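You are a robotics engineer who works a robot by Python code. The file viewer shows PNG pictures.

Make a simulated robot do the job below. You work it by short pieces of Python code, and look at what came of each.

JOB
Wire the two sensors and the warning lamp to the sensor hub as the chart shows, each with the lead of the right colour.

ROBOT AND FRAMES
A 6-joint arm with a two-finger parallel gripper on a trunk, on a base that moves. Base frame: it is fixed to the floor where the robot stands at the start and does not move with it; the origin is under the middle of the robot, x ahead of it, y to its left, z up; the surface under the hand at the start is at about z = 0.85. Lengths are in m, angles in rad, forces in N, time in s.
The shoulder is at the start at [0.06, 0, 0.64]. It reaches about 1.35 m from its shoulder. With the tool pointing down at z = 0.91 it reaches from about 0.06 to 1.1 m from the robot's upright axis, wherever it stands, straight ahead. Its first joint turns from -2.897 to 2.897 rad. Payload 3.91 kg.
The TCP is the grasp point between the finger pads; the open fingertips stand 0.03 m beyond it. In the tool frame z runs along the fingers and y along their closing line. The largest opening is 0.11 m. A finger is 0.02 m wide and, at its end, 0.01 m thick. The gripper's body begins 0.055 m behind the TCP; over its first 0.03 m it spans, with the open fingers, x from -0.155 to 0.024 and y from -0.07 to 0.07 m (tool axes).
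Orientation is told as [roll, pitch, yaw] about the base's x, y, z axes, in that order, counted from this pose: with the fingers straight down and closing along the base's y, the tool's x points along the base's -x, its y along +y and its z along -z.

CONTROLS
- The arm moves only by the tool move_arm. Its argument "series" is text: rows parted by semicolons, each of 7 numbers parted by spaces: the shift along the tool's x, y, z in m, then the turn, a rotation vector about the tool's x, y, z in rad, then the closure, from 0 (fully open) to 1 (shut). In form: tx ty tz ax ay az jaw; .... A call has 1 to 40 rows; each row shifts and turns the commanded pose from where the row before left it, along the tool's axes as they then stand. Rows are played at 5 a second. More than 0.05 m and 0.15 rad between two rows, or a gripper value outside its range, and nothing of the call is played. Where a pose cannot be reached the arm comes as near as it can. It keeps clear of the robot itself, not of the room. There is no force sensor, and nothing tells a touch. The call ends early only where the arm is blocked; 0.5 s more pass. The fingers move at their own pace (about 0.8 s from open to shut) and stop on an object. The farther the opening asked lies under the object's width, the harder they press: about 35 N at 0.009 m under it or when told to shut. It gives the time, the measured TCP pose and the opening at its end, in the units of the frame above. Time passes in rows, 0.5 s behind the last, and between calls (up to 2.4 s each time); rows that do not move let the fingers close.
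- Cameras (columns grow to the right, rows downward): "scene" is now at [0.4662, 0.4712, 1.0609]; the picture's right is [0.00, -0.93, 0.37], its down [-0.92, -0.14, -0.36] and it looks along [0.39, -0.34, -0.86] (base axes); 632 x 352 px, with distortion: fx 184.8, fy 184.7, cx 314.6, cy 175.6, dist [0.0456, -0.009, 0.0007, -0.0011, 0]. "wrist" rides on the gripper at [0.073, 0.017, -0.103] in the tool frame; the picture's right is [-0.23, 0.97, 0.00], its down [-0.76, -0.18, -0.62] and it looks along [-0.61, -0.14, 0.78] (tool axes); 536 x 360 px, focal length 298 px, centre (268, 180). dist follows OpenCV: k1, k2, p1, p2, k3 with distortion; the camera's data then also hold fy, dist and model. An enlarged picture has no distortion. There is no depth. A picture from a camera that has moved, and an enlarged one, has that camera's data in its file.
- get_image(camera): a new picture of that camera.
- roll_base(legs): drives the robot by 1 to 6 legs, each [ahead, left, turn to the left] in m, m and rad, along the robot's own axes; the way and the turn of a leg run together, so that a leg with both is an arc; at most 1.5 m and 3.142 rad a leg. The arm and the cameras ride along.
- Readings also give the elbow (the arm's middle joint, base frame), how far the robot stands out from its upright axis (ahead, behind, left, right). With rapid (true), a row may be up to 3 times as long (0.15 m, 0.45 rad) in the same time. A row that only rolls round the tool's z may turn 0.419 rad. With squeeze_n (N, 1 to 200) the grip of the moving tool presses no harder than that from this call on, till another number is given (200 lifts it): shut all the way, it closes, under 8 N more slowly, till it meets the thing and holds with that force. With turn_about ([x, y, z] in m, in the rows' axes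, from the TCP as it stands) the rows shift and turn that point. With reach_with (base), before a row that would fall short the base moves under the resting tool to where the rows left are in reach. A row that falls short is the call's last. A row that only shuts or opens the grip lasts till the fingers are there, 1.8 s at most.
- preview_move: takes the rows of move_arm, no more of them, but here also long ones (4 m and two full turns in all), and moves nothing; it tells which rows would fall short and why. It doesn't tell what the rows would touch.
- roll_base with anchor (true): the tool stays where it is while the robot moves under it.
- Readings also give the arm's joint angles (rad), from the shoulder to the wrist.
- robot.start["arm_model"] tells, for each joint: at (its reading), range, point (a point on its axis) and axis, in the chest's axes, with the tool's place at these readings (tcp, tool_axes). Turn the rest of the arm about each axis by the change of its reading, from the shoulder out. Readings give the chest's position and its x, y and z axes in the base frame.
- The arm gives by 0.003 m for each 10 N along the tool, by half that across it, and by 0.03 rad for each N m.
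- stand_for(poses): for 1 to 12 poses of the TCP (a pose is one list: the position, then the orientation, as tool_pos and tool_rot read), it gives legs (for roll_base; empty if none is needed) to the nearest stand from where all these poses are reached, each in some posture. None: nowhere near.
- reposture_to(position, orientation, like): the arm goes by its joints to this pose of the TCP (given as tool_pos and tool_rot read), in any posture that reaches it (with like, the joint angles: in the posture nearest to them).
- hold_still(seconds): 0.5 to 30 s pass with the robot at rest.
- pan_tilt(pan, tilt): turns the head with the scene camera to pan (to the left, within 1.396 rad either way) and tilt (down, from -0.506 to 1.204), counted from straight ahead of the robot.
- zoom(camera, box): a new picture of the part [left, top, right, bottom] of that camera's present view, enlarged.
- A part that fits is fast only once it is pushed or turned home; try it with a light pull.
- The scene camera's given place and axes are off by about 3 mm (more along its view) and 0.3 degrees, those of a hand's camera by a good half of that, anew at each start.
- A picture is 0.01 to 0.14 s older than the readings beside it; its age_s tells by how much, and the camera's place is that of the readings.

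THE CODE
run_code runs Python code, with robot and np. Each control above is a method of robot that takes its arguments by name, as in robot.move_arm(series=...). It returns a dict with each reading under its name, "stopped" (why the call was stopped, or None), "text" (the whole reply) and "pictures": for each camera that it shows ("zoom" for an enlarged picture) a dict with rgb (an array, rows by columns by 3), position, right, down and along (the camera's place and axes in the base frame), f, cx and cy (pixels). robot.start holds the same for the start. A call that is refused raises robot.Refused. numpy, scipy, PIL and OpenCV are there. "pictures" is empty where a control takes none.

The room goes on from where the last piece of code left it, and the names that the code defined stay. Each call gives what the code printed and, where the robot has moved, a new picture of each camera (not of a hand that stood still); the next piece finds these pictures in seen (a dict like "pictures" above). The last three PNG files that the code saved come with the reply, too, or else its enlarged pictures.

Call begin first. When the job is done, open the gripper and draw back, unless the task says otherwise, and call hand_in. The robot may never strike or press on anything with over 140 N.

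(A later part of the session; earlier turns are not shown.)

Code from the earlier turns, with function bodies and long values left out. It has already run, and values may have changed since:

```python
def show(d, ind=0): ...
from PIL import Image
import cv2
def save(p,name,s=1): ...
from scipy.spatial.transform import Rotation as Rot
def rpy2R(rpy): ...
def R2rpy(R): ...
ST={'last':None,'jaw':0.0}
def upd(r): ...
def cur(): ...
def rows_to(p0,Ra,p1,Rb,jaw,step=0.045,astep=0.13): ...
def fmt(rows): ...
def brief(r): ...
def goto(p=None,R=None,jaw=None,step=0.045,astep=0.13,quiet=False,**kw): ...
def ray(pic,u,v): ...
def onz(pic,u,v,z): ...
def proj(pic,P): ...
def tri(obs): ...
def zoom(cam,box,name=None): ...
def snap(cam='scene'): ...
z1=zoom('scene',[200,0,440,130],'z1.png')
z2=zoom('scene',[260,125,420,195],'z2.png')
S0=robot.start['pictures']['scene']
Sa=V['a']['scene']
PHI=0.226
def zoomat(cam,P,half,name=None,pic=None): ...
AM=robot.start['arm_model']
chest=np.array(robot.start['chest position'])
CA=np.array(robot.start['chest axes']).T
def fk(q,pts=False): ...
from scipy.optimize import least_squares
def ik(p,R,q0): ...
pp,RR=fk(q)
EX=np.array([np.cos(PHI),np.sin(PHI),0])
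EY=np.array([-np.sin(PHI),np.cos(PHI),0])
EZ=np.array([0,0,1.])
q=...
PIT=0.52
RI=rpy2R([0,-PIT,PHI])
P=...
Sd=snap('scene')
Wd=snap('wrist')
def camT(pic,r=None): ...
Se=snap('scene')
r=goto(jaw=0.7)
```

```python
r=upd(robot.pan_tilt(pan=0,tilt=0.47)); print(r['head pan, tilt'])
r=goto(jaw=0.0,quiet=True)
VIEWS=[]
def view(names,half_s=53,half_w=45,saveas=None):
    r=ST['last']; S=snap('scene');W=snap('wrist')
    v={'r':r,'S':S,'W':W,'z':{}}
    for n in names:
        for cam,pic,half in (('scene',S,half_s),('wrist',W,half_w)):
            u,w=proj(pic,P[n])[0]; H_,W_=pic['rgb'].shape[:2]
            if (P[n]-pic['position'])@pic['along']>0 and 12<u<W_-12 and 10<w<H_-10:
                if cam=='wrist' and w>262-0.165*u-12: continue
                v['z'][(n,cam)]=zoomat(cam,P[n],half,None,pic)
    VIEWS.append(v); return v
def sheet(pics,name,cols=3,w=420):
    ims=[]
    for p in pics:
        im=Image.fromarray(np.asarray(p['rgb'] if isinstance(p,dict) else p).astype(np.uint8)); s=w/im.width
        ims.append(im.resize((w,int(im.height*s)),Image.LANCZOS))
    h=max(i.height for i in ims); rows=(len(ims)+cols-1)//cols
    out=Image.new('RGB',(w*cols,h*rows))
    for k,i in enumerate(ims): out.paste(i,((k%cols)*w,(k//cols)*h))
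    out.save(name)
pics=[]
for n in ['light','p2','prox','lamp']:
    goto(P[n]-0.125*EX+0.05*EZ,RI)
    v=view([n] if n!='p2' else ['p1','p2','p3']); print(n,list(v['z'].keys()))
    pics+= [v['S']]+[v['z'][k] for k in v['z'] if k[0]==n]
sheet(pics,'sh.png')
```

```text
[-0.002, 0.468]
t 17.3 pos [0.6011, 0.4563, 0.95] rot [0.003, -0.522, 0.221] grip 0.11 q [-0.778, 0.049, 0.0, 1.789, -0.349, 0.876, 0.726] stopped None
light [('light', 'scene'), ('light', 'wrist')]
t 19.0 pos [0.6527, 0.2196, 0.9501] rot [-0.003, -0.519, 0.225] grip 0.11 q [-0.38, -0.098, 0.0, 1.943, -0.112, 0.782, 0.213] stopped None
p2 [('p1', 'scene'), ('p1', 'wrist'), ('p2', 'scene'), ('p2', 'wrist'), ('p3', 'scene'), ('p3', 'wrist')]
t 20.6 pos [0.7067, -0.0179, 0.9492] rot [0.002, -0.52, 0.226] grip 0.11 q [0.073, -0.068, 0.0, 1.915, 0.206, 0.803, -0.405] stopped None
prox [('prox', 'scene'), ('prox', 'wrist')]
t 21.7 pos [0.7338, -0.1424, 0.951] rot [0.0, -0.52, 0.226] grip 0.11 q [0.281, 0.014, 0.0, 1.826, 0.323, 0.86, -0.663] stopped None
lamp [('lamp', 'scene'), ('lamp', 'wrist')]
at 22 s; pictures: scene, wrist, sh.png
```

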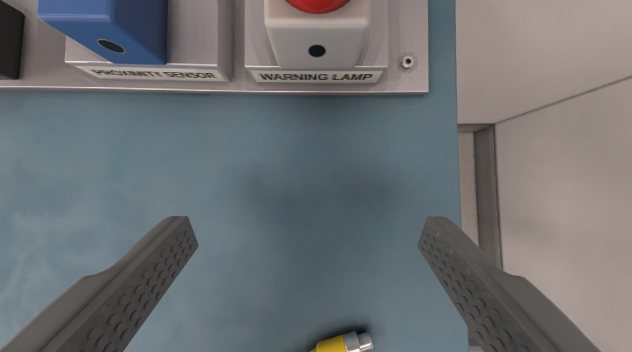

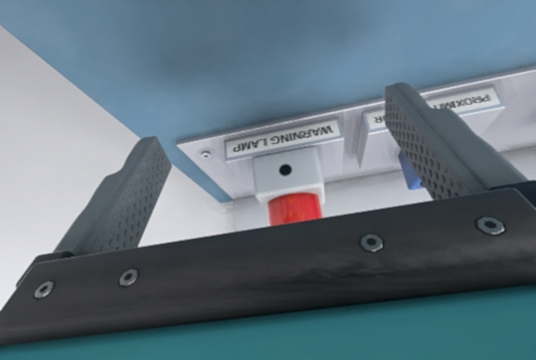

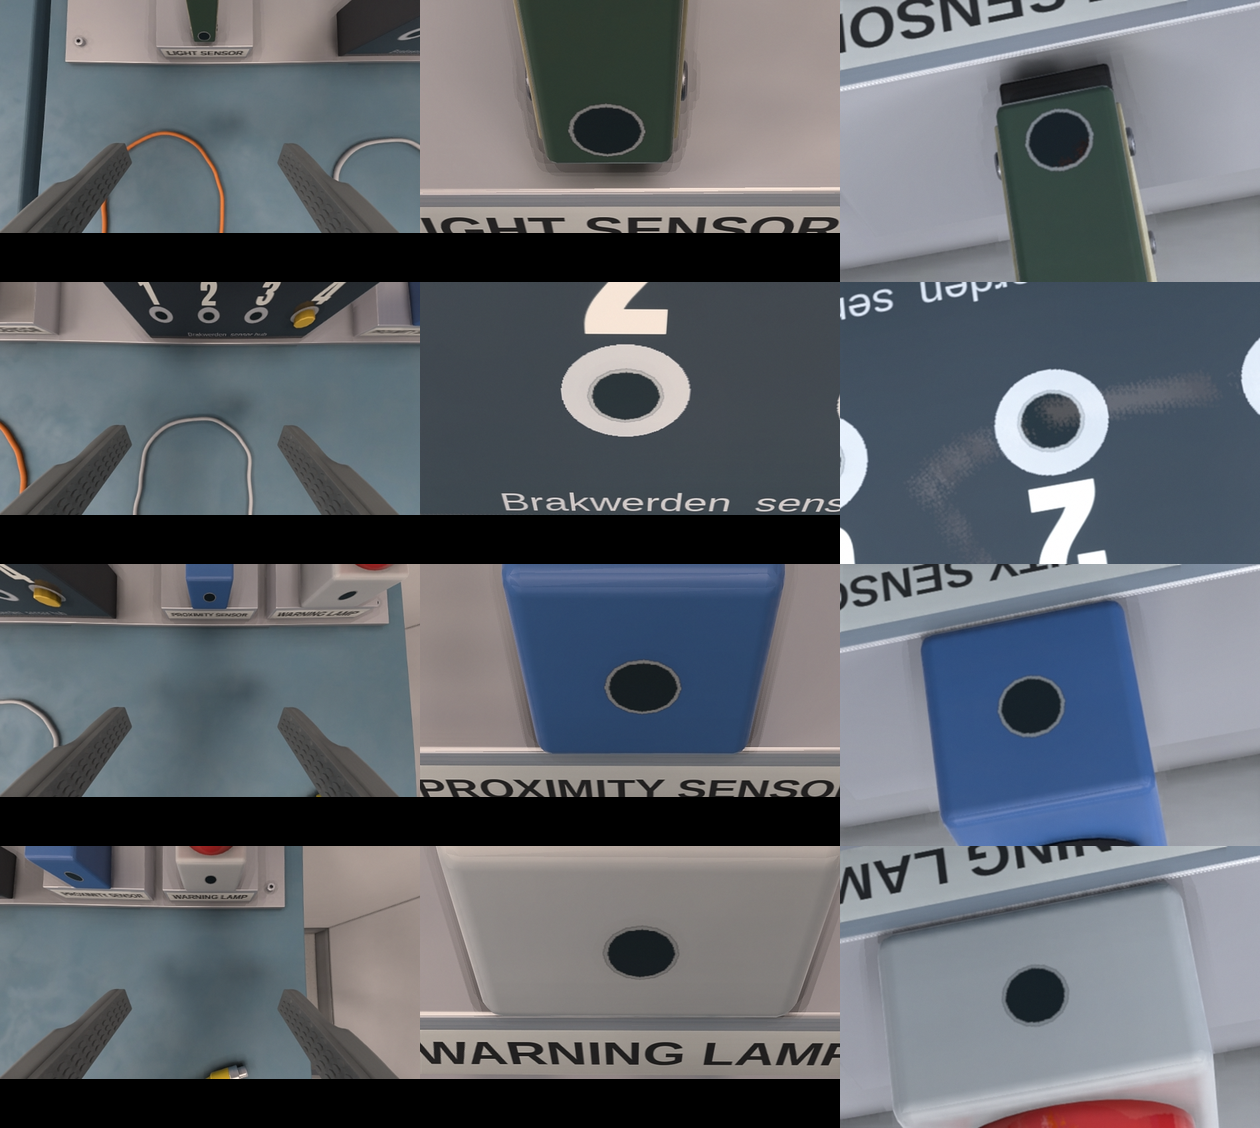

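```python
from scipy.ndimage import map_coordinates, gaussian_filter
def rect(pic,C,e1,e2,half=0.016,res=0.0001):
    n=int(round(2*half/res))+1; a=np.linspace(-half,half,n)
    A,B=np.meshgrid(a,a); PP=C+A[...,None]*e1+B[...,None]*e2
    uv=proj(pic,PP.reshape(-1,3)).reshape(n,n,2).astype(np.float32)
    return cv2.remap(np.asarray(pic['rgb']).astype(np.float32),uv[...,0]-PIXO,uv[...,1]-PIXO,cv2.INTER_LINEAR,borderMode=cv2.BORDER_REPLICATE),a
PIXO=0.5
def hole(pic,C,dbg=None):
    im,a=rect(pic,C,-EY,-EZ); g=gaussian_filter(im.mean(2),1.0)
    best=None
    for r0 in (50,53,56,59):
        yy,xx=np.mgrid[-75:76,-75:76]; rr=np.hypot(xx,yy)
        k1=((rr>r0+1)&(rr<r0+7)).astype(np.float32);k2=((rr>r0-14)&(rr<r0-2)).astype(np.float32)
        sc=cv2.filter2D(g,-1,k1/k1.sum()-k2/k2.sum()); sc=sc[70:-70,70:-70]
        i,j=np.unravel_index(sc.argmax(),sc.shape)
        if best is None or sc[i,j]>best[0]: best=(sc[i,j],j+70.,i+70.,r0)
    _,cx,cy,r0=best
    th=np.linspace(0,2*np.pi,120,endpoint=False)
    for it in range(2):
        rs=np.arange(r0-8,r0+6,0.25)
        pr=map_coordinates(g,[cy+np.outer(np.sin(th),rs),cx+np.outer(np.cos(th),rs)],order=1)
        gr=np.gradient(pr,axis=1); re=rs[gr.argmax(1)]
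        X=cx+re*np.cos(th);Y=cy+re*np.sin(th)
        s=least_squares(lambda x:np.hypot(X-x[0],Y-x[1])-x[2],[cx,cy,r0],loss='soft_l1',f_scale=0.7); cx,cy,r0=s.x
    Pc=C+(a[0]+cx*1e-4)*-EY+(a[0]+cy*1e-4)*-EZ
    if dbg is not None:
        d=im.clip(0,255).astype(np.uint8).copy(); cv2.circle(d,(int(cx*16),int(cy*16)),int(r0*16),(255,0,0),1,cv2.LINE_AA,4); dbg.append(d)
    return Pc,r0*1e-4,np.median(np.abs(s.fun))*1e-4
hubs=['p1','p2','p3']
for off,rpy in [(-0.17*EX+0.07*EZ,[0,-0.75,PHI]),(-0.15*EX+0.08*EY+0.06*EZ,[0,-0.6,PHI-0.5]),(-0.15*EX-0.08*EY+0.06*EZ,[0,-0.6,PHI+0.5]),
                (-0.13*EX+0.07*EZ,[0.35,-0.55,PHI]),(-0.13*EX+0.07*EZ,[-0.35,-0.55,PHI]),(-0.12*EX+0.10*EZ,[0,-0.3,PHI]),(-0.2*EX+0.16*EZ,[0,-0.6,PHI]),(-0.085*EX+0.035*EZ,[0,-PIT,PHI])]:
    if len(VIEWS)==4: goto(P['prox']-0.17*EX+0.08*EZ,RI,quiet=True)
    r=goto(P['p2']+off,rpy); v=view(hubs); print(list(v['z'].keys()))
dbg=[]
for i,v in enumerate(VIEWS):
    v['h']={}
    for k,z in v['z'].items():
        Pc,rad,res=hole(z,P[k[0]],dbg); v['h'][k]=(proj(z,Pc)[0],rad,res)
        print(i,k,((Pc-P[k[0]])@np.array([EY,EZ]).T*1000).round(2),round(rad*1000,2),round(res*1000,3))
sheet(dbg,'sh.png',cols=10,w=130)
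```

```text
t 24.8 pos [0.6101, 0.2099, 0.9698] rot [0.003, -0.75, 0.224] grip 0.11 q [-0.408, -0.232, 0.0, 2.08, -0.23, 0.56, 0.332] stopped None
[('p1', 'scene'), ('p1', 'wrist'), ('p2', 'scene'), ('p2', 'wrist'), ('p3', 'scene'), ('p3', 'wrist')]
t 26.9 pos [0.6091, 0.2883, 0.9606] rot [-0.005, -0.605, -0.262] grip 0.11 q [-0.634, -0.079, 0.0, 1.925, -0.572, 0.972, 1.15] stopped None
[('p1', 'scene'), ('p1', 'wrist'), ('p2', 'scene'), ('p2', 'wrist'), ('p3', 'wrist')]
t 29.1 pos [0.6446, 0.1362, 0.9594] rot [0.002, -0.605, 0.718] grip 0.11 q [-0.117, -0.148, 0.0, 1.991, 0.456, 0.831, -0.833] stopped None
[('p1', 'wrist'), ('p2', 'scene'), ('p2', 'wrist'), ('p3', 'scene'), ('p3', 'wrist')]
t 30.4 pos [0.6474, 0.216, 0.9703] rot [0.348, -0.544, 0.23] grip 0.11 q [-0.243, -0.115, 0.0, 1.948, 0.478, 0.819, -0.33] stopped None
[('p1', 'scene'), ('p1', 'wrist'), ('p2', 'scene'), ('p2', 'wrist'), ('p3', 'scene'), ('p3', 'wrist')]
t 32.0 pos [0.6459, 0.2185, 0.9717] rot [-0.347, -0.557, 0.227] grip 0.11 q [-0.51, -0.082, 0.0, 1.918, -0.606, 0.953, 0.651] stopped None
[('p1', 'scene'), ('p1', 'wrist'), ('p2', 'scene'), ('p2', 'wrist'), ('p3', 'scene'), ('p3', 'wrist')]
t 33.2 pos [0.6577, 0.219, 0.997] rot [-0.003, -0.297, 0.228] grip 0.11 q [-0.367, -0.031, 0.0, 1.756, -0.049, 1.124, 0.154] stopped None
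[('p1', 'scene'), ('p1', 'wrist'), ('p2', 'scene'), ('p2', 'wrist'), ('p3', 'scene'), ('p3', 'wrist')]
t 35.0 pos [0.58, 0.2018, 1.0606] rot [0.004, -0.598, 0.225] grip 0.11 q [-0.408, -0.26, 0.0, 1.902, -0.127, 0.909, 0.232] stopped None
[('p1', 'scene'), ('p1', 'wrist'), ('p2', 'scene'), ('p2', 'wrist'), ('p3', 'scene'), ('p3', 'wrist')]
t 36.4 pos [0.6914, 0.2274, 0.9376] rot [-0.003, -0.522, 0.221] grip 0.11 q [-0.37, -0.028, 0.0, 1.897, -0.113, 0.756, 0.211] stopped None
[('p1', 'scene'), ('p1', 'wrist'), ('p2', 'scene'), ('p2', 'wrist'), ('p3', 'scene'), ('p3', 'wrist')]
0 ('light', 'scene') [ 3.87 -3.85] 5.62 0.038
0 ('light', 'wrist') [1.73 0.1 ] 5.62 0.027
1 ('p1', 'scene') [-0.71  0.58] 5.41 0.028
1 ('p1', 'wrist') [ 0.15 -0.31] 5.55 0.029
1 ('p2', 'scene') [ 0.68 -0.02] 5.45 0.047
1 ('p2', 'wrist') [ 0.23 -0.44] 5.55 0.031
1 ('p3', 'scene') [ 1.4  -0.02] 5.46 0.049
1 ('p3', 'wrist') [-0.06 -0.38] 5.53 0.029
2 ('prox', 'scene') [-2.12 -2.22] 5.55 0.029
2 ('prox', 'wrist') [-3.52 -0.48] 5.57 0.033
3 ('lamp', 'scene') [-1.84  1.49] 5.37 0.026
3 ('lamp', 'wrist') [-2.98  1.13] 5.52 0.027
4 ('p1', 'scene') [-0.31  0.24] 5.44 0.027
4 ('p1', 'wrist') [-0.18 -0.78] 5.53 0.028
4 ('p2', 'scene') [ 0.77 -0.25] 5.47 0.025
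4 ('p2', 'wrist') [ 0.01 -0.88] 5.52 0.025
4 ('p3', 'scene') [ 1.33 -0.3 ] 5.47 0.047
4 ('p3', 'wrist') [-0.18 -0.83] 5.52 0.03
5 ('p1', 'scene') [-0.96  0.75] 5.42 0.046
5 ('p1', 'wrist') [1.26 0.82] 5.51 0.031
5 ('p2', 'scene') [0.19 0.23] 5.44 0.027
5 ('p2', 'wrist') [1.44 0.61] 5.49 0.028
5 ('p3', 'wrist') [1.54 0.59] 5.47 0.029
6 ('p1', 'wrist') [-0.2   0.97] 5.49 0.027
6 ('p2', 'scene') [ 1.43 -1.67] 5.5 0.026
6 ('p2', 'wrist') [0.19 0.89] 5.51 0.026
6 ('p3', 'scene') [ 1.63 -1.68] 5.51 0.026
6 ('p3', 'wrist') [-0.04  0.97] 5.51 0.03
7 ('p1', 'scene') [0.44 0.18] 5.46 0.028
7 ('p1', 'wrist') [-0.75 -0.34] 5.53 0.045
7 ('p2', 'scene') [ 1.46 -0.49] 5.5 0.03
7 ('p2', 'wrist') [-0.6  -0.51] 5.55 0.027
7 ('p3', 'scene') [ 1.82 -0.51] 5.51 0.025
7 ('p3', 'wrist') [-0.89 -0.49] 5.54 0.029
8 ('p1', 'scene') [-1.16  0.53] 5.4 0.029
8 ('p1', 'wrist') [-0.54  0.05] 5.56 0.066
8 ('p2', 'scene') [ 0.25 -0.15] 5.44 0.028
8 ('p2', 'wrist') [-0.54 -0.04] 5.55 0.027
8 ('p3', 'scene') [ 1.12 -0.17] 5.44 0.029
8 ('p3', 'wrist') [-0.84  0.03] 5.54 0.041
9 ('p1', 'scene') [-0.47 -0.06] 5.44 0.03
9 ('p1', 'wrist') [0.46 0.48] 5.53 0.033
9 ('p2', 'scene') [ 0.77 -1.07] 5.49 0.028
9 ('p2', 'wrist') [0.61 0.23] 5.53 0.028
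9 ('p3', 'scene') [ 1.29 -1.04] 5.49 0.038
9 ('p3', 'wrist') [0.42 0.33] 5.52 0.028
10 ('p1', 'scene') [-0.44  0.13] 5.45 0.025
10 ('p1', 'wrist') [-0.84  0.68] 5.48 0.03
10 ('p2', 'scene') [ 0.57 -0.53] 5.47 0.045
10 ('p2', 'wrist') [-0.48  0.44] 5.47 0.029
10 ('p3', 'scene') [ 1.04 -0.55] 5.46 0.025
10 ('p3', 'wrist') [-0.53  0.51] 5.47 0.026
11 ('p1', 'scene') [-0.91  1.26] 5.36 0.032
11 ('p1', 'wrist') [ 0.84 -0.11] 5.56 0.028
11 ('p2', 'scene') [0.97 0.29] 5.42 0.039
11 ('p2', 'wrist') [ 0.95 -0.28] 5.57 0.025
11 ('p3', 'scene') [2.03 0.31] 5.43 0.029
11 ('p3', 'wrist') [ 0.71 -0.24] 5.54 0.027
at 36 s; pictures: scene, wrist, sh.png
```

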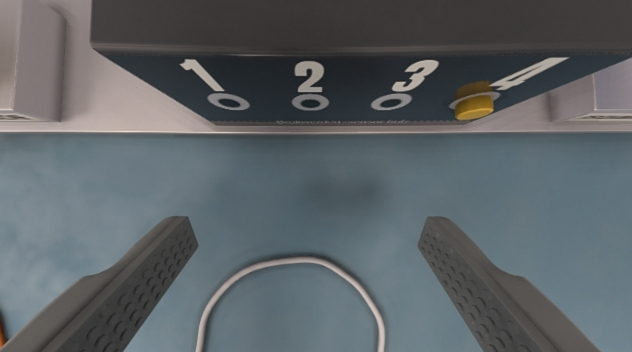

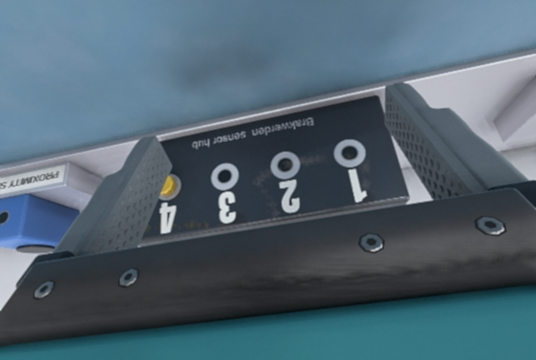

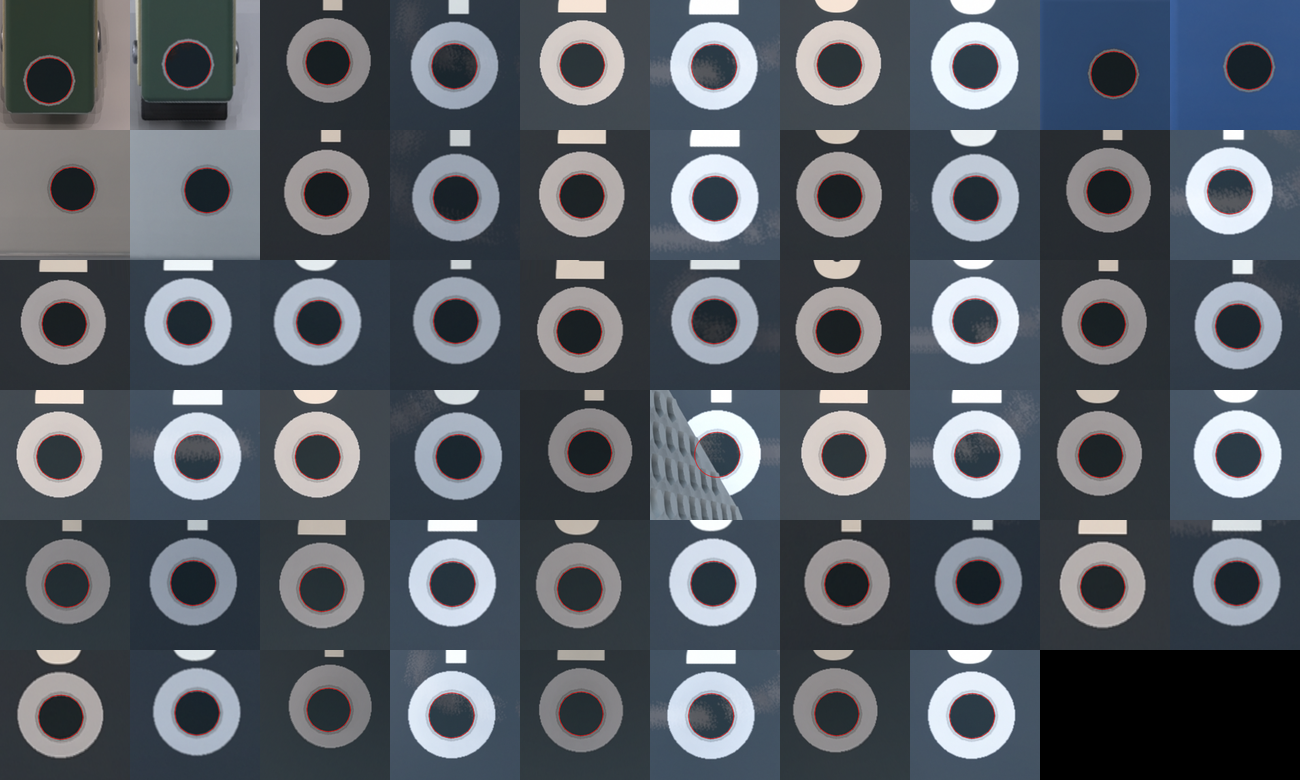

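```python
def camM(pic):
    M=np.array([pic['right'],pic['down'],pic['along']]).T
    return Rot.from_matrix(M).as_matrix()
TS=[camT(v['S'],v['r']) for v in VIEWS]; TW=[camT(v['W'],v['r']) for v in VIEWS]
def meanT(L):
    t=np.mean([x[0] for x in L],0); Rm=Rot.from_matrix([x[1] for x in L]).mean()
    return t,Rm.as_matrix()
NS=meanT(TS);NW=meanT(TW)
for L,N in ((TS,NS),(TW,NW)):
    print(N[0],np.std([x[0] for x in L],0)*1000, np.std([Rot.from_matrix(N[1].T@x[1]).as_rotvec() for x in L],0)*1000)
def toolfrom(pic,N):
    R=camM(pic)@N[1].T; return np.array(pic['position'])-R@N[0],R
D=[]
for v in VIEWS:
    p=np.array(v['r']['tool_pos']);R=rpy2R(v['r']['tool_rot'])
    row=[]
    for pp,RR in (toolfrom(v['S'],NS),toolfrom(v['W'],NW),fk(v['r']['joint angles'])):
        row+=list((pp-p)*1000)+list(Rot.from_matrix(RR@R.T).as_rotvec()*1000)
    D.append(row); print(np.round(row,1), v['r']['head pan, tilt'], v['r']['chest position'])
D=np.array(D); print('S-W',np.std(D[:,:6]-D[:,6:12],0))
```

```text
[-0.0666 -0.     -0.0384] [0.5259 0.5053 0.73  ] [1.1081 0.7191 1.0149]
[ 0.0721  0.0179 -0.1041] [0.836  0.7603 0.6963] [1.0759 1.6525 1.1653]
[-0.8  0.4 -0.4 -0.6  0.5 -1.2 -1.1 -0.6  0.8  0.1  1.6 -1.  -3.4 -0.6
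  2.4  1.9 -2.4 -2.9] [-0.002, 0.468] [0.0617, 0.0012, 0.6386]
[-0.4 -0.4  0.7  1.2 -0.6  2.  -0.8 -0.1 -0.2  1.4 -0.9  2.8 -3.8 -0.7
  2.9  1.5 -3.7  1.7] [-0.002, 0.468] [0.0619, -0.0004, 0.6389]
[-0.3  1.   0.5 -0.4 -0.1 -1.2 -0.1  0.7  0.2 -2.4  0.5 -1.1 -4.3  1.9
  2.7 -0.7 -1.8 -1. ] [-0.002, 0.468] [0.0616, 0.0004, 0.6388]
[ 0.5 -0.3  0.1 -0.5 -0.6 -0.5  0.1 -0.5  0.4 -0.3 -1.7 -0.7 -3.6  0.8
  2.4 -1.  -3.3 -1.3] [-0.002, 0.468] [0.0617, 0.0002, 0.6388]
[-0.5 -0.3  0.3  0.1 -0.6  0.5 -0.4 -0.4 -0.3 -0.3  0.2  1.3 -3.3  0.5
  2.8  2.5 -2.8 -0.2] [-0.002, 0.468] [0.0612, 0.0002, 0.6395]
[-0.1  0.6 -0.7  0.7 -0.4 -0.7 -0.8  2.  -0.6  2.9 -1.3  0.3 -3.2  0.7
  1.2  2.2 -2.1 -0.7] [-0.002, 0.468] [0.0615, 0.0006, 0.6394]
[ 0.2 -0.9  0.4  1.6 -0.6  0.8  1.4 -0.3  0.7  1.4 -1.5  1.2 -2.7  0.2
  2.9  2.5 -3.7  0.9] [-0.002, 0.468] [0.0615, 0.0001, 0.6394]
[ 0.1 -0.1  0.1  1.  -0.2  0.7  0.3  0.  -0.7  0.4  0.6 -0.6 -3.7  0.6
  1.8  0.8 -1.3  2.1] [-0.002, 0.468] [0.0616, 0.0003, 0.6394]
[ 1.  -0.8 -1.4 -0.3  2.2  0.3  0.6 -1.2 -1.  -1.2  1.  -0.9 -2.2  0.2
  0.2  0.4  0.3  2. ] [-0.002, 0.468] [0.0616, 0.0006, 0.6394]
[ 1.1  0.1  0.7 -0.8  2.1 -0.2  1.   0.6  0.8 -0.2  0.8  0.5 -2.5  1.2
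  2.3 -0.9  0.8 -0. ] [-0.002, 0.468] [0.0609, 0.0009, 0.639]
[-0.   0.6  0.2 -0.  -1.2 -1.6  0.9  0.5  1.1 -0.3 -0.9 -3.3 -2.5  0.7
  2.2  1.5 -3.4 -2.4] [-0.002, 0.468] [0.0615, -0.0001, 0.639]
[ 0.1 -0.5 -0.6 -1.3  0.1  0.3  0.2  0.5 -1.2 -0.8  1.   1.5 -3.8  0.1
  2.1  0.4 -2.8  0.5] [-0.002, 0.468] [0.0623, -0.0, 0.6396]
S-W [0.5487 0.6259 0.6187 0.9884 0.9077 0.917 ]
at 36 s; pictures: none, as the robot has not moved
```

```python
def pose_est(r,S,W):
    L=[(np.array(r['tool_pos']),rpy2R(r['tool_rot'])),toolfrom(S,NS),toolfrom(W,NW)]
    return meanT(L)
for v in VIEWS: v['T']=pose_est(v['r'],v['S'],v['W'])
names=list(P.keys())
obs=[]
for i,v in enumerate(VIEWS):
    for k,(uv,rad,res) in v['h'].items():
        if res>0.00006: continue
        z=v['z'][k]; obs.append((i,names.index(k[0]),k[1],(uv[0]-z['cx'])/z['f'],(uv[1]-z['cy'])/z['f']))
def dT(N,x): return N[0]+x[:3],N[1]@Rot.from_rotvec(x[3:6]).as_matrix()
nV=len(VIEWS)
def res(x):
    PP=np.array([P[n] for n in names])+x[:18].reshape(6,3)
    C={'scene':dT(NS,x[18:24]),'wrist':dT(NW,x[24:30])}
    T=[dT(v['T'],x[30+6*i:36+6*i]) for i,v in enumerate(VIEWS)]
    out=[]
    for i,j,c,a,b in obs:
        q=C[c][1].T@(T[i][1].T@(PP[j]-T[i][0])-C[c][0])
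        out+=[(q[0]/q[2]-a)/0.0005,(q[1]/q[2]-b)/0.0005]
    out+=list(x[18:21]/0.003)+list(x[21:24]/0.005)+list(x[24:27]/0.002)+list(x[27:30]/0.003)
    out+=list((x[30:].reshape(-1,6)/np.array([.0004]*3+[.001]*3)).ravel())
    return np.array(out)
s=least_squares(res,np.zeros(30+6*nV),x_scale=0.001)
x=s.x; print('cost',s.cost,len(s.fun),'pix rms',np.std(s.fun[:2*len(obs)]))
cov=np.linalg.inv(s.jac.T@s.jac); sd=np.sqrt(np.diag(cov))
print('scene',x[18:24]*1000,sd[18:24]*1000);print('wrist',x[24:30]*1000,sd[24:30]*1000)
print((x[30:].reshape(-1,6)*1000).round(2))
PB={n:P[n]+x[3*j:3*j+3] for j,n in enumerate(names)}
for j,n in enumerate(names): print(n,PB[n],'tbl',PB[n]@EX,PB[n]@EY,sd[3*j:3*j+3]*1000)
CS=dT(NS,x[18:24]);CW=dT(NW,x[24:30])
print(np.arctan2(*( (PB['lamp']-PB['light'])[:2]*[1,-1])), np.arctan2(*( (PB['p3']-PB['p1'])[:2]*[1,-1])))
```

```text
cost 13.512753331275372 198 pix rms 0.368832828168981
scene [ 0.5461 -1.4269 -2.379   0.5645 -0.9008 -4.714 ] [0.6863 0.5521 0.7016 1.5208 2.0583 2.1675]
wrist [-1.2949  0.1056  2.1846 -0.3781 -1.2875  0.5823] [0.8802 0.6836 0.7998 1.5665 1.9385 2.1689]
[[-0.    0.   -0.   -0.   -0.    0.  ]
 [-0.22  0.09  0.25 -0.23 -0.13  0.11]
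 [-0.   -0.   -0.   -0.    0.   -0.  ]
 [-0.   -0.    0.    0.   -0.   -0.  ]
 [-0.01  0.06  0.32 -0.05 -0.34  0.21]
 [-0.31 -0.08 -0.26  0.23  0.39  0.27]
 [ 0.03 -0.08  0.12 -0.03 -0.19  0.13]
 [ 0.16  0.27 -0.05 -0.14  0.08 -0.39]
 [ 0.32 -0.02 -0.44  0.09  0.16 -0.21]
 [ 0.19 -0.08  0.07  0.16 -0.16 -0.07]
 [-0.12  0.22 -0.   -0.35  0.07 -0.11]
 [-0.05 -0.38 -0.02  0.29  0.04  0.07]]
p1 [0.7629 0.2911 0.9005] tbl 0.8087213726321404 0.11275888167146263 [0.5555 0.5298 0.7825]
p2 [0.7732 0.2462 0.9004] tbl 0.8087281782901375 0.06672141062470102 [0.5487 0.5127 0.7802]
p3 [0.7836 0.2014 0.9003] tbl 0.8087906438377477 0.020673066059101193 [0.5635 0.5249 0.7834]
light [0.7181 0.4866 0.9011] tbl 0.8088544361472778 0.313270804483596 [0.6972 0.6591 0.8885]
prox [0.8278 0.0088 0.9003] tbl 0.8086997970312357 -0.17687137938585662 [0.7002 0.6598 0.89  ]
lamp [ 0.8565 -0.1174  0.9005] tbl 0.8084572121235934 -0.3063569863736245 [0.7011 0.6604 0.8916]
0.2253589313211418 0.22675224606613345
at 36 s; pictures: none, as the robot has not moved
```

```python
PHI=0.2256
EX=np.array([np.cos(PHI),np.sin(PHI),0]);EY=np.array([-np.sin(PHI),np.cos(PHI),0])
TB=np.array([EX,EY,EZ])
def tb(p): return TB@np.array(p)
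def wb(X,Y,Z): return TB.T@np.array([X,Y,Z])
P.update(PB); RI=rpy2R([0,-PIT,PHI])
def fixpic(pic,T,C):
    q=dict(pic); R=T[1]@C[1]
    q['position']=T[0]+T[1]@C[0]; q['right'],q['down'],q['along']=R[:,0],R[:,1],R[:,2]
    return q
class Look:
    def __init__(s):
        s.r=ST['last']; S=snap('scene');W=snap('wrist'); s.T=pose_est(s.r,S,W)
        s.S=fixpic(S,s.T,CS); s.W=fixpic(W,s.T,CW); ST['T']=s.T; ST['Tr']=s.r
    def zoom(s,cam,Pt,half=None,name=None):
        half=half or (53 if cam=='scene' else 45)
        z=zoomat(cam,Pt,half,name,s.S if cam=='scene' else s.W)
        return fixpic(z,s.T,CS if cam=='scene' else CW)
def cur():
    r=ST['last']
    if ST.get('Tr') is r: return ST['T']
    return np.array(r['tool_pos']), rpy2R(r['tool_rot'])
def curyaw():
    r=ST['last']; q=r['joint angles']; y=r['tool_rot'][2]; g=-q[0]-q[6]-q[4]*np.cos(q[5])
    return y+2*np.pi*np.round((g-y)/(2*np.pi))
def path(wps,jaw=None,step=0.03,astep=0.12,quiet=False,preview=False,**kw):
    # wps: list of (pos, [roll,pitch,yaw unwrapped])
    if jaw is None: jaw=ST['jaw']
    p,R=cur(); e=R2rpy(R); e[2]+=2*np.pi*np.round((curyaw()-e[2])/(2*np.pi)); rows=[]
    for p1,e1 in wps:
        p1=np.array(p1,float);e1=np.array(e1,float); pa,ea=p.copy(),e.copy()
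        n=int(max(1,np.ceil(np.linalg.norm(p1-pa)/step),np.ceil(np.linalg.norm(e1-ea)/astep)))
        for i in range(1,n+1):
            pn=pa+(p1-pa)*i/n; e=ea+(e1-ea)*i/n; Rn=rpy2R(e)
            rows.append([*(R.T@(pn-p)),*Rot.from_matrix(R.T@Rn).as_rotvec(),jaw]); p,R=pn,Rn
    if preview:
        print(len(rows),robot.preview_move(series=fmt(rows[:40]))['text']); return
    ST['jaw']=jaw
    for i in range(0,len(rows),40):
        r=upd(robot.move_arm(series=fmt(rows[i:i+40]),**kw))
        if r['stopped'] or 'out of reach' in r['text']: print(r['text']); break
    if not quiet: brief(r)
    return r
# finger outline in the tool frame
L=Look()
def intool(L,pic,u,v,axis,val):
    o,d=ray(pic,u,v); o=L.T[1].T@(o-L.T[0]); d=L.T[1].T@d
    return o+d*(val-o[axis])/d[axis]
for u,v,y in [(187.5,216.5,.055),(198,246,.055),(427,216.5,-.055),(418,246,-.055)]: print(intool(L,L.S,u,v,1,y))
print(curyaw())
wps=[(wb(0.62,0.12,0.97),[0,-PIT,PHI]),(wb(0.52,0.157,0.96),[0,-PIT,PHI+np.pi/2]),(wb(0.47,0.157,0.935),[0,-PIT,PHI+np.pi])]
path(wps,preview=True)
```

```text
[-0.0117  0.055   0.026 ]
[0.0061 0.055  0.0257]
[-0.0086 -0.055   0.0301]
[ 0.01   -0.055   0.0295]
0.221
33 every row is in reach
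at 36 s; pictures: scene, wrist
```

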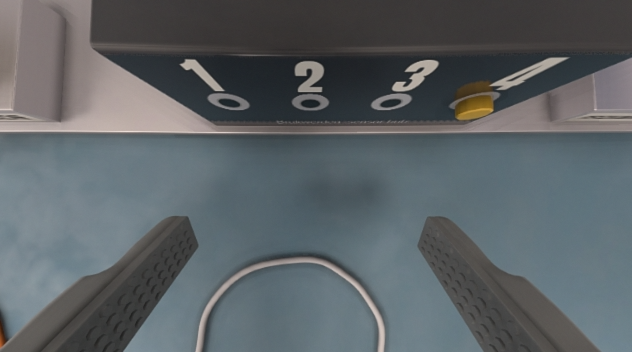

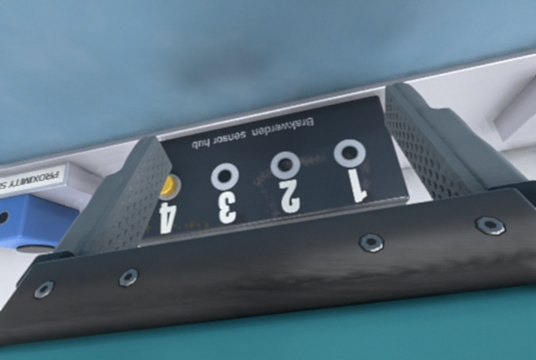

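```python
r=path(wps,jaw=0.6)
L=Look(); G=wb(0.455,0.157,0.858)
zs=L.zoom('scene',G,100,'z1.png'); zw=L.zoom('wrist',G,70,'z2.png')
```

```text
t 43.6 pos [0.4226, 0.2581, 0.9328] rot [0.004, -0.519, -2.917] grip 0.0441 q [-0.548, -0.075, 0.0, 1.951, 0.157, 1.758, -2.827] stopped None
at 44 s; pictures: scene, wrist, z1.png, z2.png
```

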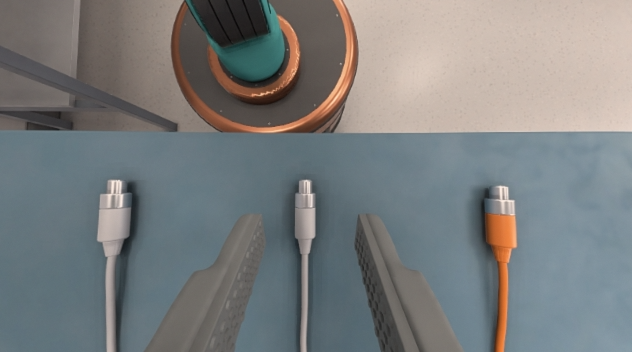

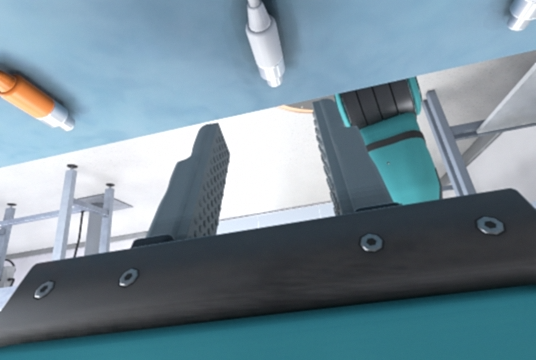

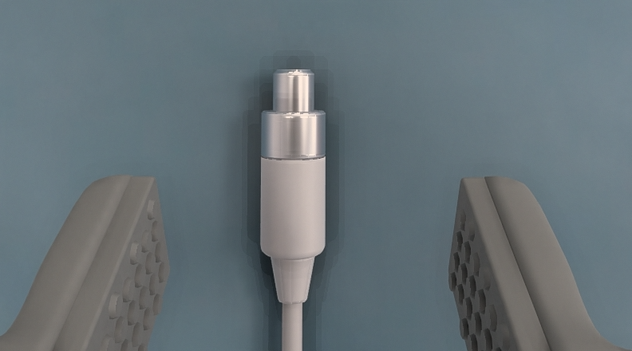

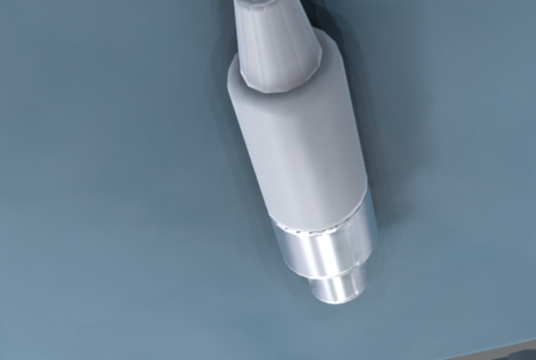

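```python
PROF=dict(rp=0.0048,rn=0.0076,rb=0.0077,s1=0.010,s2=0.0205,s3=0.044)
def dirv(yaw,el): return np.array([np.cos(el)*np.cos(yaw),np.cos(el)*np.sin(yaw),np.sin(el)])
def segs(pr): return [(0.0008,pr['s1'],pr['rp']),(pr['s1'],pr['s2'],pr['rn']),(pr['s2'],pr['s3']-0.0015,pr['rb'])]
def model_pts(pic,x,pr):
    tip=x[:3]; d=dirv(x[3],x[4]); o=np.array(pic['position'])
    w=(o-tip)-d*((o-tip)@d); D=np.linalg.norm(w); e1=w/D; e2=np.cross(d,e1)
    pts=[];tan=[];lab=[]
    for k,(a,b,r) in enumerate(segs(pr)):
        c=r/D; s_=np.sqrt(1-c*c)
        for sg in (-1,1):
            for s in np.linspace(a+0.001,b-0.001,(6,7,14)[k]):
                pts.append(tip-d*s+r*(c*e1+sg*s_*e2)); tan.append(d); lab.append(k)
    for k,(s,r) in enumerate([(0.0002,pr['rp']-0.0004),(pr['s1']+0.0002,pr['rn']-0.0002),(pr['s2'],pr['rb']-0.0001)]):
        for a in np.linspace(-1.1,1.1,11):
            pts.append(tip-d*s+r*(np.cos(a)*e1+np.sin(a)*e2)); tan.append(-np.sin(a)*e1+np.cos(a)*e2); lab.append(3+k)
    return np.array(pts),np.array(tan),np.array(lab)
def visible(pic,x,pr,pts,extra=None):
    tip=x[:3]; d=dirv(x[3],x[4]); o=np.array(pic['position']); v=o-pts; v/=np.linalg.norm(v,axis=1)[:,None]
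    ts=np.linspace(0.0005,0.06,120); Q=pts[:,None]+v[:,None]*ts[None,:,None]-tip
    s=-Q@d; rr=np.linalg.norm(Q+s[...,None]*d,axis=2); hid=np.zeros(len(pts),bool)
    for a,b,r in segs(pr): hid|=((s>a)&(s<b)&(rr<r-0.0003)).any(1)
    if extra is not None: hid|=extra(Q+tip).any(1)
    uv=proj(pic,pts); H,W=pic['rgb'].shape[:2]
    return ~hid&(uv[:,0]>8)&(uv[:,0]<W-8)&(uv[:,1]>8)&(uv[:,1]<H-8)
def finger_occ(L):
    g=L.r['grip_width']
    def f(Q):
        q=(Q-L.T[0])@L.T[1]
        return (np.abs(q[...,0])<0.013)&(q[...,2]<0.032)&(np.abs(q[...,1])>g/2-0.003)&(np.abs(q[...,1])<g/2+0.02)
    return f
def fitplug(pics,x0,pr=None,free=(),extra=None,rngs=(14,9,5,3),prior=None,name='fit.png'):
    pr=dict(pr or PROF); x=np.array(x0,float)
    IM=[gaussian_filter(np.asarray(p['rgb']).astype(float),(1,1,0)) for p in pics]
    for rg in rngs:
        M=[]
        for p,im in zip(pics,IM):
            pts,tan,lab=model_pts(p,x,pr); vis=visible(p,x,pr,pts,extra)
            uv=proj(p,pts); t=proj(p,pts+tan*1e-4)-uv; t/=np.linalg.norm(t,axis=1)[:,None]; n=np.c_[-t[:,1],t[:,0]]
            ds=np.arange(-rg,rg+.01,0.25); S=uv[:,None]+n[:,None]*ds[None,:,None]-PIXO
            pv=np.stack([map_coordinates(im[...,c],[S[...,1],S[...,0]],order=1,mode='nearest') for c in range(3)],2)
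            g=np.linalg.norm(np.gradient(pv,axis=1),axis=2); gi=(g*np.exp(-0.5*(ds/rg)**2)).argmax(1)
            ok=vis&(g.max(1)>0.8)&(gi>0)&(gi<len(ds)-1)
            M.append((uv+n*ds[gi][:,None],n,ok,lab))
        def f(y):
            pr2=dict(pr); pr2.update(zip(free,y[5:])); out=[]
            for p,(m,n,ok,lab) in zip(pics,M):
                uv=proj(p,model_pts(p,y[:5],pr2)[0]); out.append(((uv-m)*n).sum(1)[ok])
            if prior is not None: out.append((y[:5]-prior[0])/prior[1])
            return np.concatenate(out)
        s=least_squares(f,np.r_[x,[pr[k] for k in free]],loss='cauchy',f_scale=max(0.8,rg/6),x_scale=[1e-3]*3+[.03]*2+[1e-3]*len(free))
        x=s.x[:5]; pr.update(zip(free,s.x[5:]))
    out=[]
    for p,(m,n,ok,lab) in zip(pics,M):
        d=cv2.resize(np.asarray(p['rgb']).astype(np.uint8),None,fx=2,fy=2,interpolation=cv2.INTER_CUBIC)
        pts=model_pts(p,x,pr)[0]; vis=visible(p,x,pr,pts,extra)
        for u,o_,vv in zip(proj(p,pts),ok,vis):
            if vv: cv2.circle(d,(int((u[0]*2-.5)*16),int((u[1]*2-.5)*16)),32,(255,0,0) if o_ else (0,0,255),-1,cv2.LINE_AA,4)
        out.append(d)
    if name: sheet(out,name,cols=min(2,len(out)),w=760)
    try: sd=np.sqrt(np.diag(np.linalg.inv(s.jac.T@s.jac)))*0.7
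    except: sd=None
    return x,pr,np.median(np.abs(s.fun)),sd
tip=onz(zs,293.5,69,0.858); rear=onz(zs,293,256,0.858); d=tip-rear
x0=np.r_[tip,np.arctan2(d[1],d[0]),0]; print(tb(tip),tb(rear))
x,pr,e,sd=fitplug([zs,zw],x0,free=('rp','rn','rb','s1','s2'))
print(tb(x[:3]),x[3]-PHI,x[4],pr,e,sd)
```

```text
[0.4289 0.1516 0.858 ] [0.4739 0.1517 0.858 ]
[0.4295 0.1511 0.8587] -3.1490229705926986 0.08778854095819869 {'rp': np.float64(0.004286664894764276), 'rn': np.float64(0.0072372161746311284), 'rb': np.float64(0.007970878304916098), 's1': np.float64(0.009075462805132911), 's2': np.float64(0.019788436363582167), 's3': 0.044} 0.6011787250175311 [0.0001 0.     0.0001 0.0017 0.0089 0.0001 0.0001 0.     0.0001 0.0001]
at 44 s; pictures: fit.png
```

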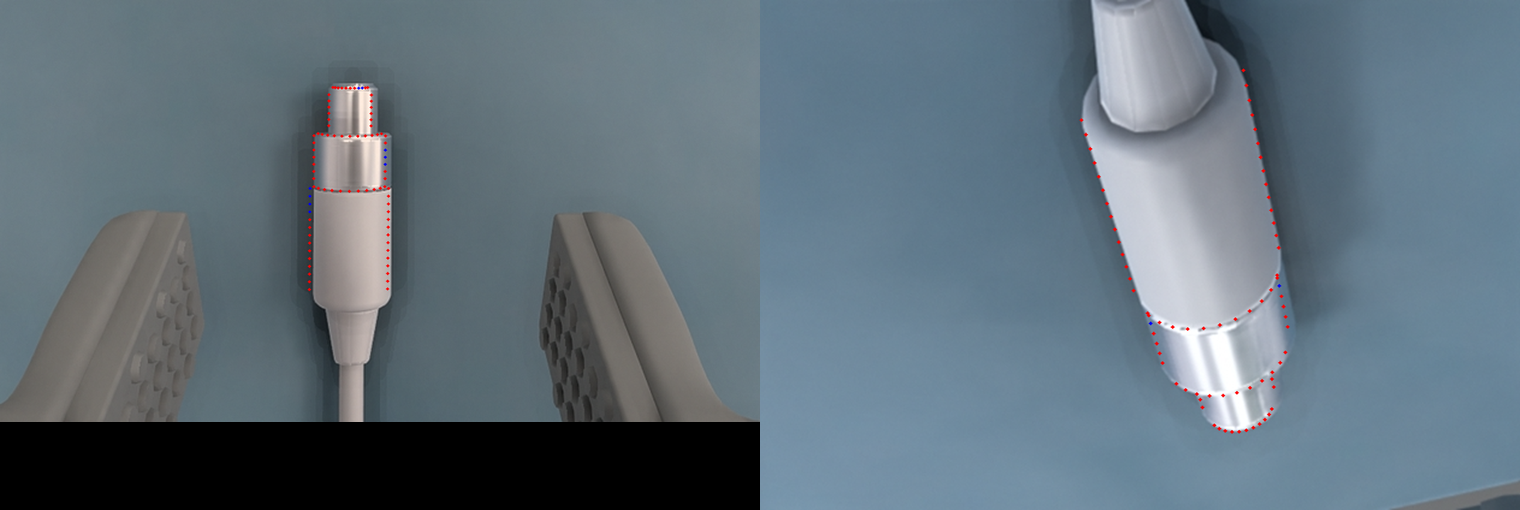

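```python
PROF=dict(rp=0.0048,rn=0.0076,rb=0.0076,s1=0.010,s2=0.0205,s3=0.044)
xs,prs,e,sd=fitplug([zs],x0,free=('rp','rn','rb','s1','s2'),rngs=(4,3,2),prior=(x0,np.array([1,1,1e-5,1,1e-4])),name='f1.png')
print(tb(xs[:3]),xs[3]-PHI,xs[4],prs,e)
x1=xs.copy(); x1[:3]-=0.0005*EY
xw,prw,e,sd=fitplug([zw],x1,pr=PROF,rngs=(10,6,4,2),prior=(xs,np.array([1,1,1,1,1e-4])),name='f2.png')
print(tb(xw[:3]),xw[3]-PHI,xw[4],prw,e)
print(L.T[0],R2rpy(L.T[1]),tb(L.T[0]))
```

```text
[0.4296 0.1516 0.858 ] -3.1415155925624627 -9.524969201674608e-09 {'rp': np.float64(0.0049672237212036955), 'rn': np.float64(0.007715653062376981), 'rb': np.float64(0.0077300613447167715), 's1': np.float64(0.009362585037425772), 's2': np.float64(0.020404164732062018), 's3': 0.044} 0.05783187295603434
[0.4333 0.1505 0.861 ] -3.1447775553949002 -8.405609765976238e-07 {'rp': 0.0048, 'rn': 0.0076, 'rb': 0.0076, 's1': 0.01, 's2': 0.0205, 's3': 0.044} 0.17531160635734527
[0.4229 0.2587 0.9335] [ 0.0034 -0.5184 -2.9179] [0.47   0.1575 0.9335]
at 44 s; pictures: f1.png, f2.png
```

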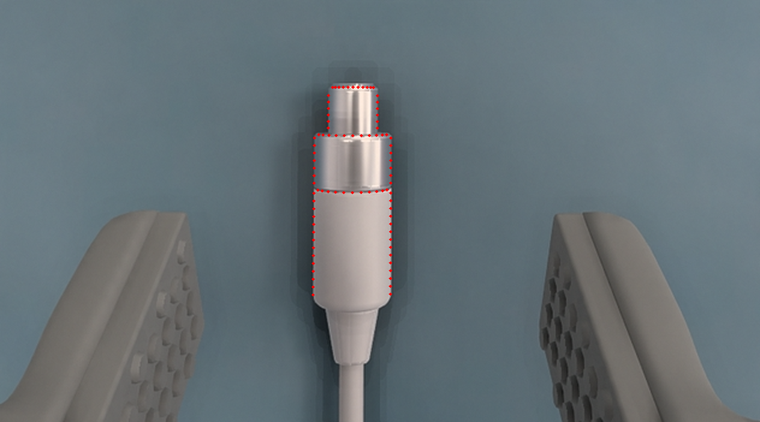

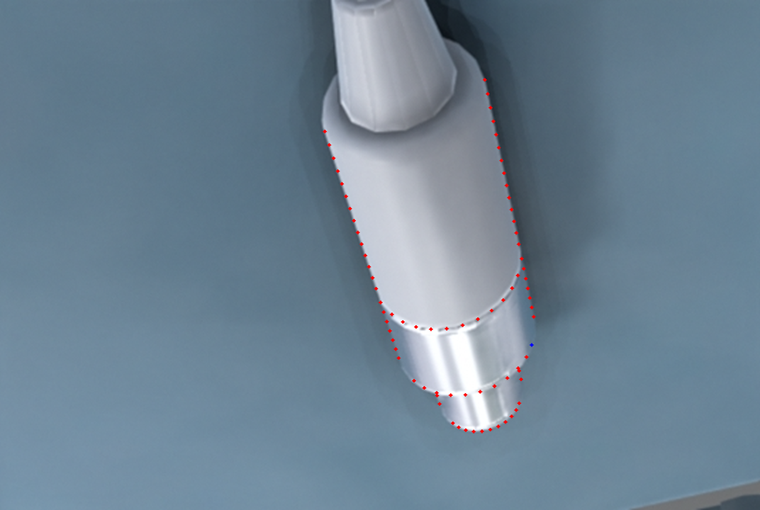

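```python
PROF=dict(rp=0.005,rn=0.00775,rb=0.00775,s1=0.0094,s2=0.0204,s3=0.044)
xw,prw,e,sd=fitplug([zw],xw,pr=PROF,rngs=(5,4,2),prior=(xs,np.array([1,1,1,1,1e-4])),name=None)
print(tb(xw[:3]),xw[3]-PHI,e)
def ncoord(pic,Pt):
    uv=proj(pic,Pt)[0]; return (uv[0]-pic['cx'])/pic['f'],(uv[1]-pic['cy'])/pic['f']
EXTRA=[[('scene',*ncoord(zs,xs[:3]-0.0204*dirv(*xs[3:]))),('wrist',*ncoord(zw,xw[:3]-0.0204*dirv(*xw[3:])))]]
Tp,TR=L.T
fs=[L.zoom('scene',Tp+TR@np.array([0,y,0.025]),53) for y in (0.022,-0.022)]
fw=[L.zoom('wrist',Tp+TR@np.array([0,y,0.025]),45) for y in (0.022,-0.022)]
sheet(fs,'f1.png',cols=2,w=632); sheet(fw,'f2.png',cols=2,w=536)
```

```text
[0.4309 0.1507 0.8586] -3.1446717725574436 0.22524804631998488
at 44 s; pictures: f1.png, f2.png
```

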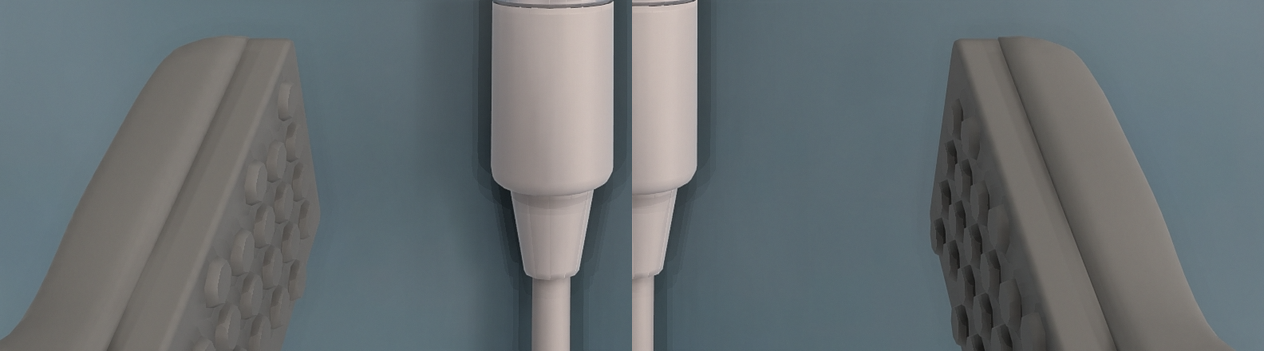

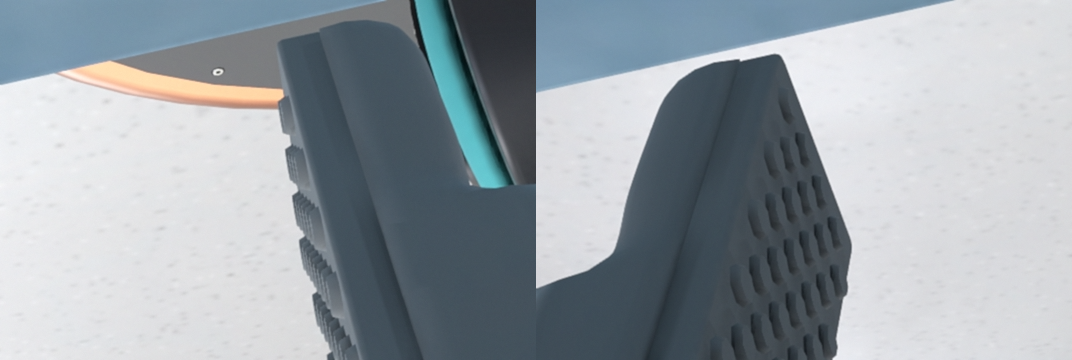

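```python
def nc(z,u,v): return (u-z['cx'])/z['f'],(v-z['cy'])/z['f']
FO=[('scene',0,1,*nc(fs[0],292,40)),('scene',1,1,*nc(fs[0],320,213)),('scene',0,-1,*nc(fs[1],323,40)),('scene',1,-1,*nc(fs[1],298,213)),
    ('wrist',1,1,*nc(fw[0],278,42)),('wrist',1,-1,*nc(fw[1],243,55)),('wrist',0,-1,*nc(fw[1],315,244))]
n0=30+6*nV
Gt=TR.T@(xs[:3]-0.0204*dirv(*xs[3:])-Tp)
def res2(x):
    out=list(res(x[:n0])); C={'scene':dT(NS,x[18:24]),'wrist':dT(NW,x[24:30])}
    for c,a,b in EXTRA[0]:
        q=C[c][1].T@(Gt+x[n0:n0+3]-C[c][0]); out+=[(q[0]/q[2]-a)/0.0007,(q[1]/q[2]-b)/0.0007]
    for c,k,sg,a,b in FO:
        F=np.array([[-0.009,0.009][k]+x[n0+3+k],sg*(0.023+x[n0+5]),0.029+x[n0+6]])
        q=C[c][1].T@(F-C[c][0]); out+=[(q[0]/q[2]-a)/0.002,(q[1]/q[2]-b)/0.002]
    out.append((x[n0+3]+x[n0+4])/0.0005)
    return np.array(out)
s=least_squares(res2,np.zeros(n0+7),x_scale=0.001); x=s.x
print('cost',s.cost,s.fun[-19:].round(1))
sd=np.sqrt(np.diag(np.linalg.inv(s.jac.T@s.jac)))
print('scene',x[18:24]*1000,sd[18:24]*1000);print('wrist',x[24:30]*1000,sd[24:30]*1000); print(x[n0:]*1000)
PB={n:P[n]+x[3*j:3*j+3] for j,n in enumerate(names)}
for j,n in enumerate(names): print(n,tb(PB[n]),sd[3*j:3*j+3]*1000)
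CS=dT(NS,x[18:24]);CW=dT(NW,x[24:30]); P.update(PB)
print('plug',tb(Tp+TR@(Gt+x[n0:n0+3])))
```

```text
cost 28.27596377487991 [-1.9 -0.2 -2.3  0.2 -0.3 -0.2 -0.5  0.  -0.7 -0.2 -0.   0.2 -1.5  0.5
 -0.7  0.1 -1.2 -0.3 -0.2]
scene [ 0.798  -2.3029 -2.3072  0.5083 -1.781  -3.7703] [0.3527 0.2246 0.6928 1.5127 1.9854 1.7727]
wrist [-0.872  -1.3553  2.1555 -0.2279  1.0787 -0.3626] [0.4333 0.2906 0.7951 1.5376 1.6464 1.9939]
[ 0.6894 -0.4933  0.6988 -0.538   0.4615  0.0544  0.9832]
p1 [0.8086 0.1123 0.9002] [0.4326 0.3132 0.5843]
p2 [0.8085 0.0662 0.9002] [0.4323 0.2709 0.5774]
p3 [0.8085 0.0202 0.9002] [0.4495 0.2887 0.5827]
light [0.8086 0.3127 0.9009] [0.5887 0.4733 0.7341]
prox [ 0.8086 -0.1774  0.9001] [0.5933 0.4748 0.7368]
lamp [ 0.8084 -0.3069  0.9003] [0.5953 0.4757 0.7377]
plug [0.4503 0.1521 0.857 ]
at 44 s; pictures: none, as the robot has not moved
```

```python
def settle(p,e,tol=0.0005,atol=0.006,n=3,verbose=True):
    for i in range(n+1):
        L=Look(); dp=p-L.T[0]; da=Rot.from_matrix(rpy2R(e)@L.T[1].T).as_rotvec()
        if verbose: print('  err mm',(tb(dp)*1000).round(2),'mrad',(tb(da)*1000).round(1))
        if (np.linalg.norm(dp)<tol and np.linalg.norm(da)<atol) or i==n: return L
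        r=path([(p,e)],quiet=True)
        if r['stopped']: return Look()
ZG=0.882
def grasp_pose(tip,yaw,back=0.0413):
    p=np.array(tip)-back*dirv(yaw,0); p[2]=ZG; return p,[0,-PIT,yaw]
gp,ge=grasp_pose(wb(0.4299,0.1521,0.8577),PHI+np.pi)
path([(gp+0.012*EZ,ge)],step=0.015); L=settle(gp+0.012*EZ,ge)
path([(gp,ge)],step=0.004); L=settle(gp,ge,n=1)
G=wb(0.452,0.152,0.858)
zs=L.zoom('scene',G,80); zw=L.zoom('wrist',G,60)
x,pr,e,sd=fitplug([zs,zw],np.r_[wb(0.4299,0.1521,0.8577),PHI+np.pi,0],extra=finger_occ(L),rngs=(8,5,3,2))
print(tb(x[:3]),x[3]-PHI,x[4],e,sd,'tool',L.T[1].T@(x[:3]-L.T[0]))
```

```text
t 44.6 pos [0.4249, 0.2525, 0.8947] rot [-0.005, -0.523, -2.918] grip 0.0441 q [-0.534, -0.058, 0.0, 2.009, 0.157, 1.686, -2.854] stopped None
  err mm [ 0.16 -0.35 -0.35] mrad [-4.3 -1.8  2.8]
  err mm [ 0.14  0.1  -0.17] mrad [-4.3 -0.8  2.7]
t 46.5 pos [0.4253, 0.2513, 0.8817] rot [0.005, -0.522, -2.912] grip 0.0441 q [-0.538, -0.051, 0.0, 2.025, 0.147, 1.667, -2.857] stopped None
  err mm [ 0.47  1.09 -0.11] mrad [ 4.5 -2.5 -6.6]
  err mm [-0.26 -0.03  0.29] mrad [5.4 5.3 2.3]
[0.4296 0.1524 0.8578] 3.1363276795285633 0.02747653255693249 0.5367124161161791 [0.     0.     0.     0.0011 0.0029] tool [-0.0246 -0.0003  0.0414]
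at 47 s; pictures: scene, wrist, fit.png
```

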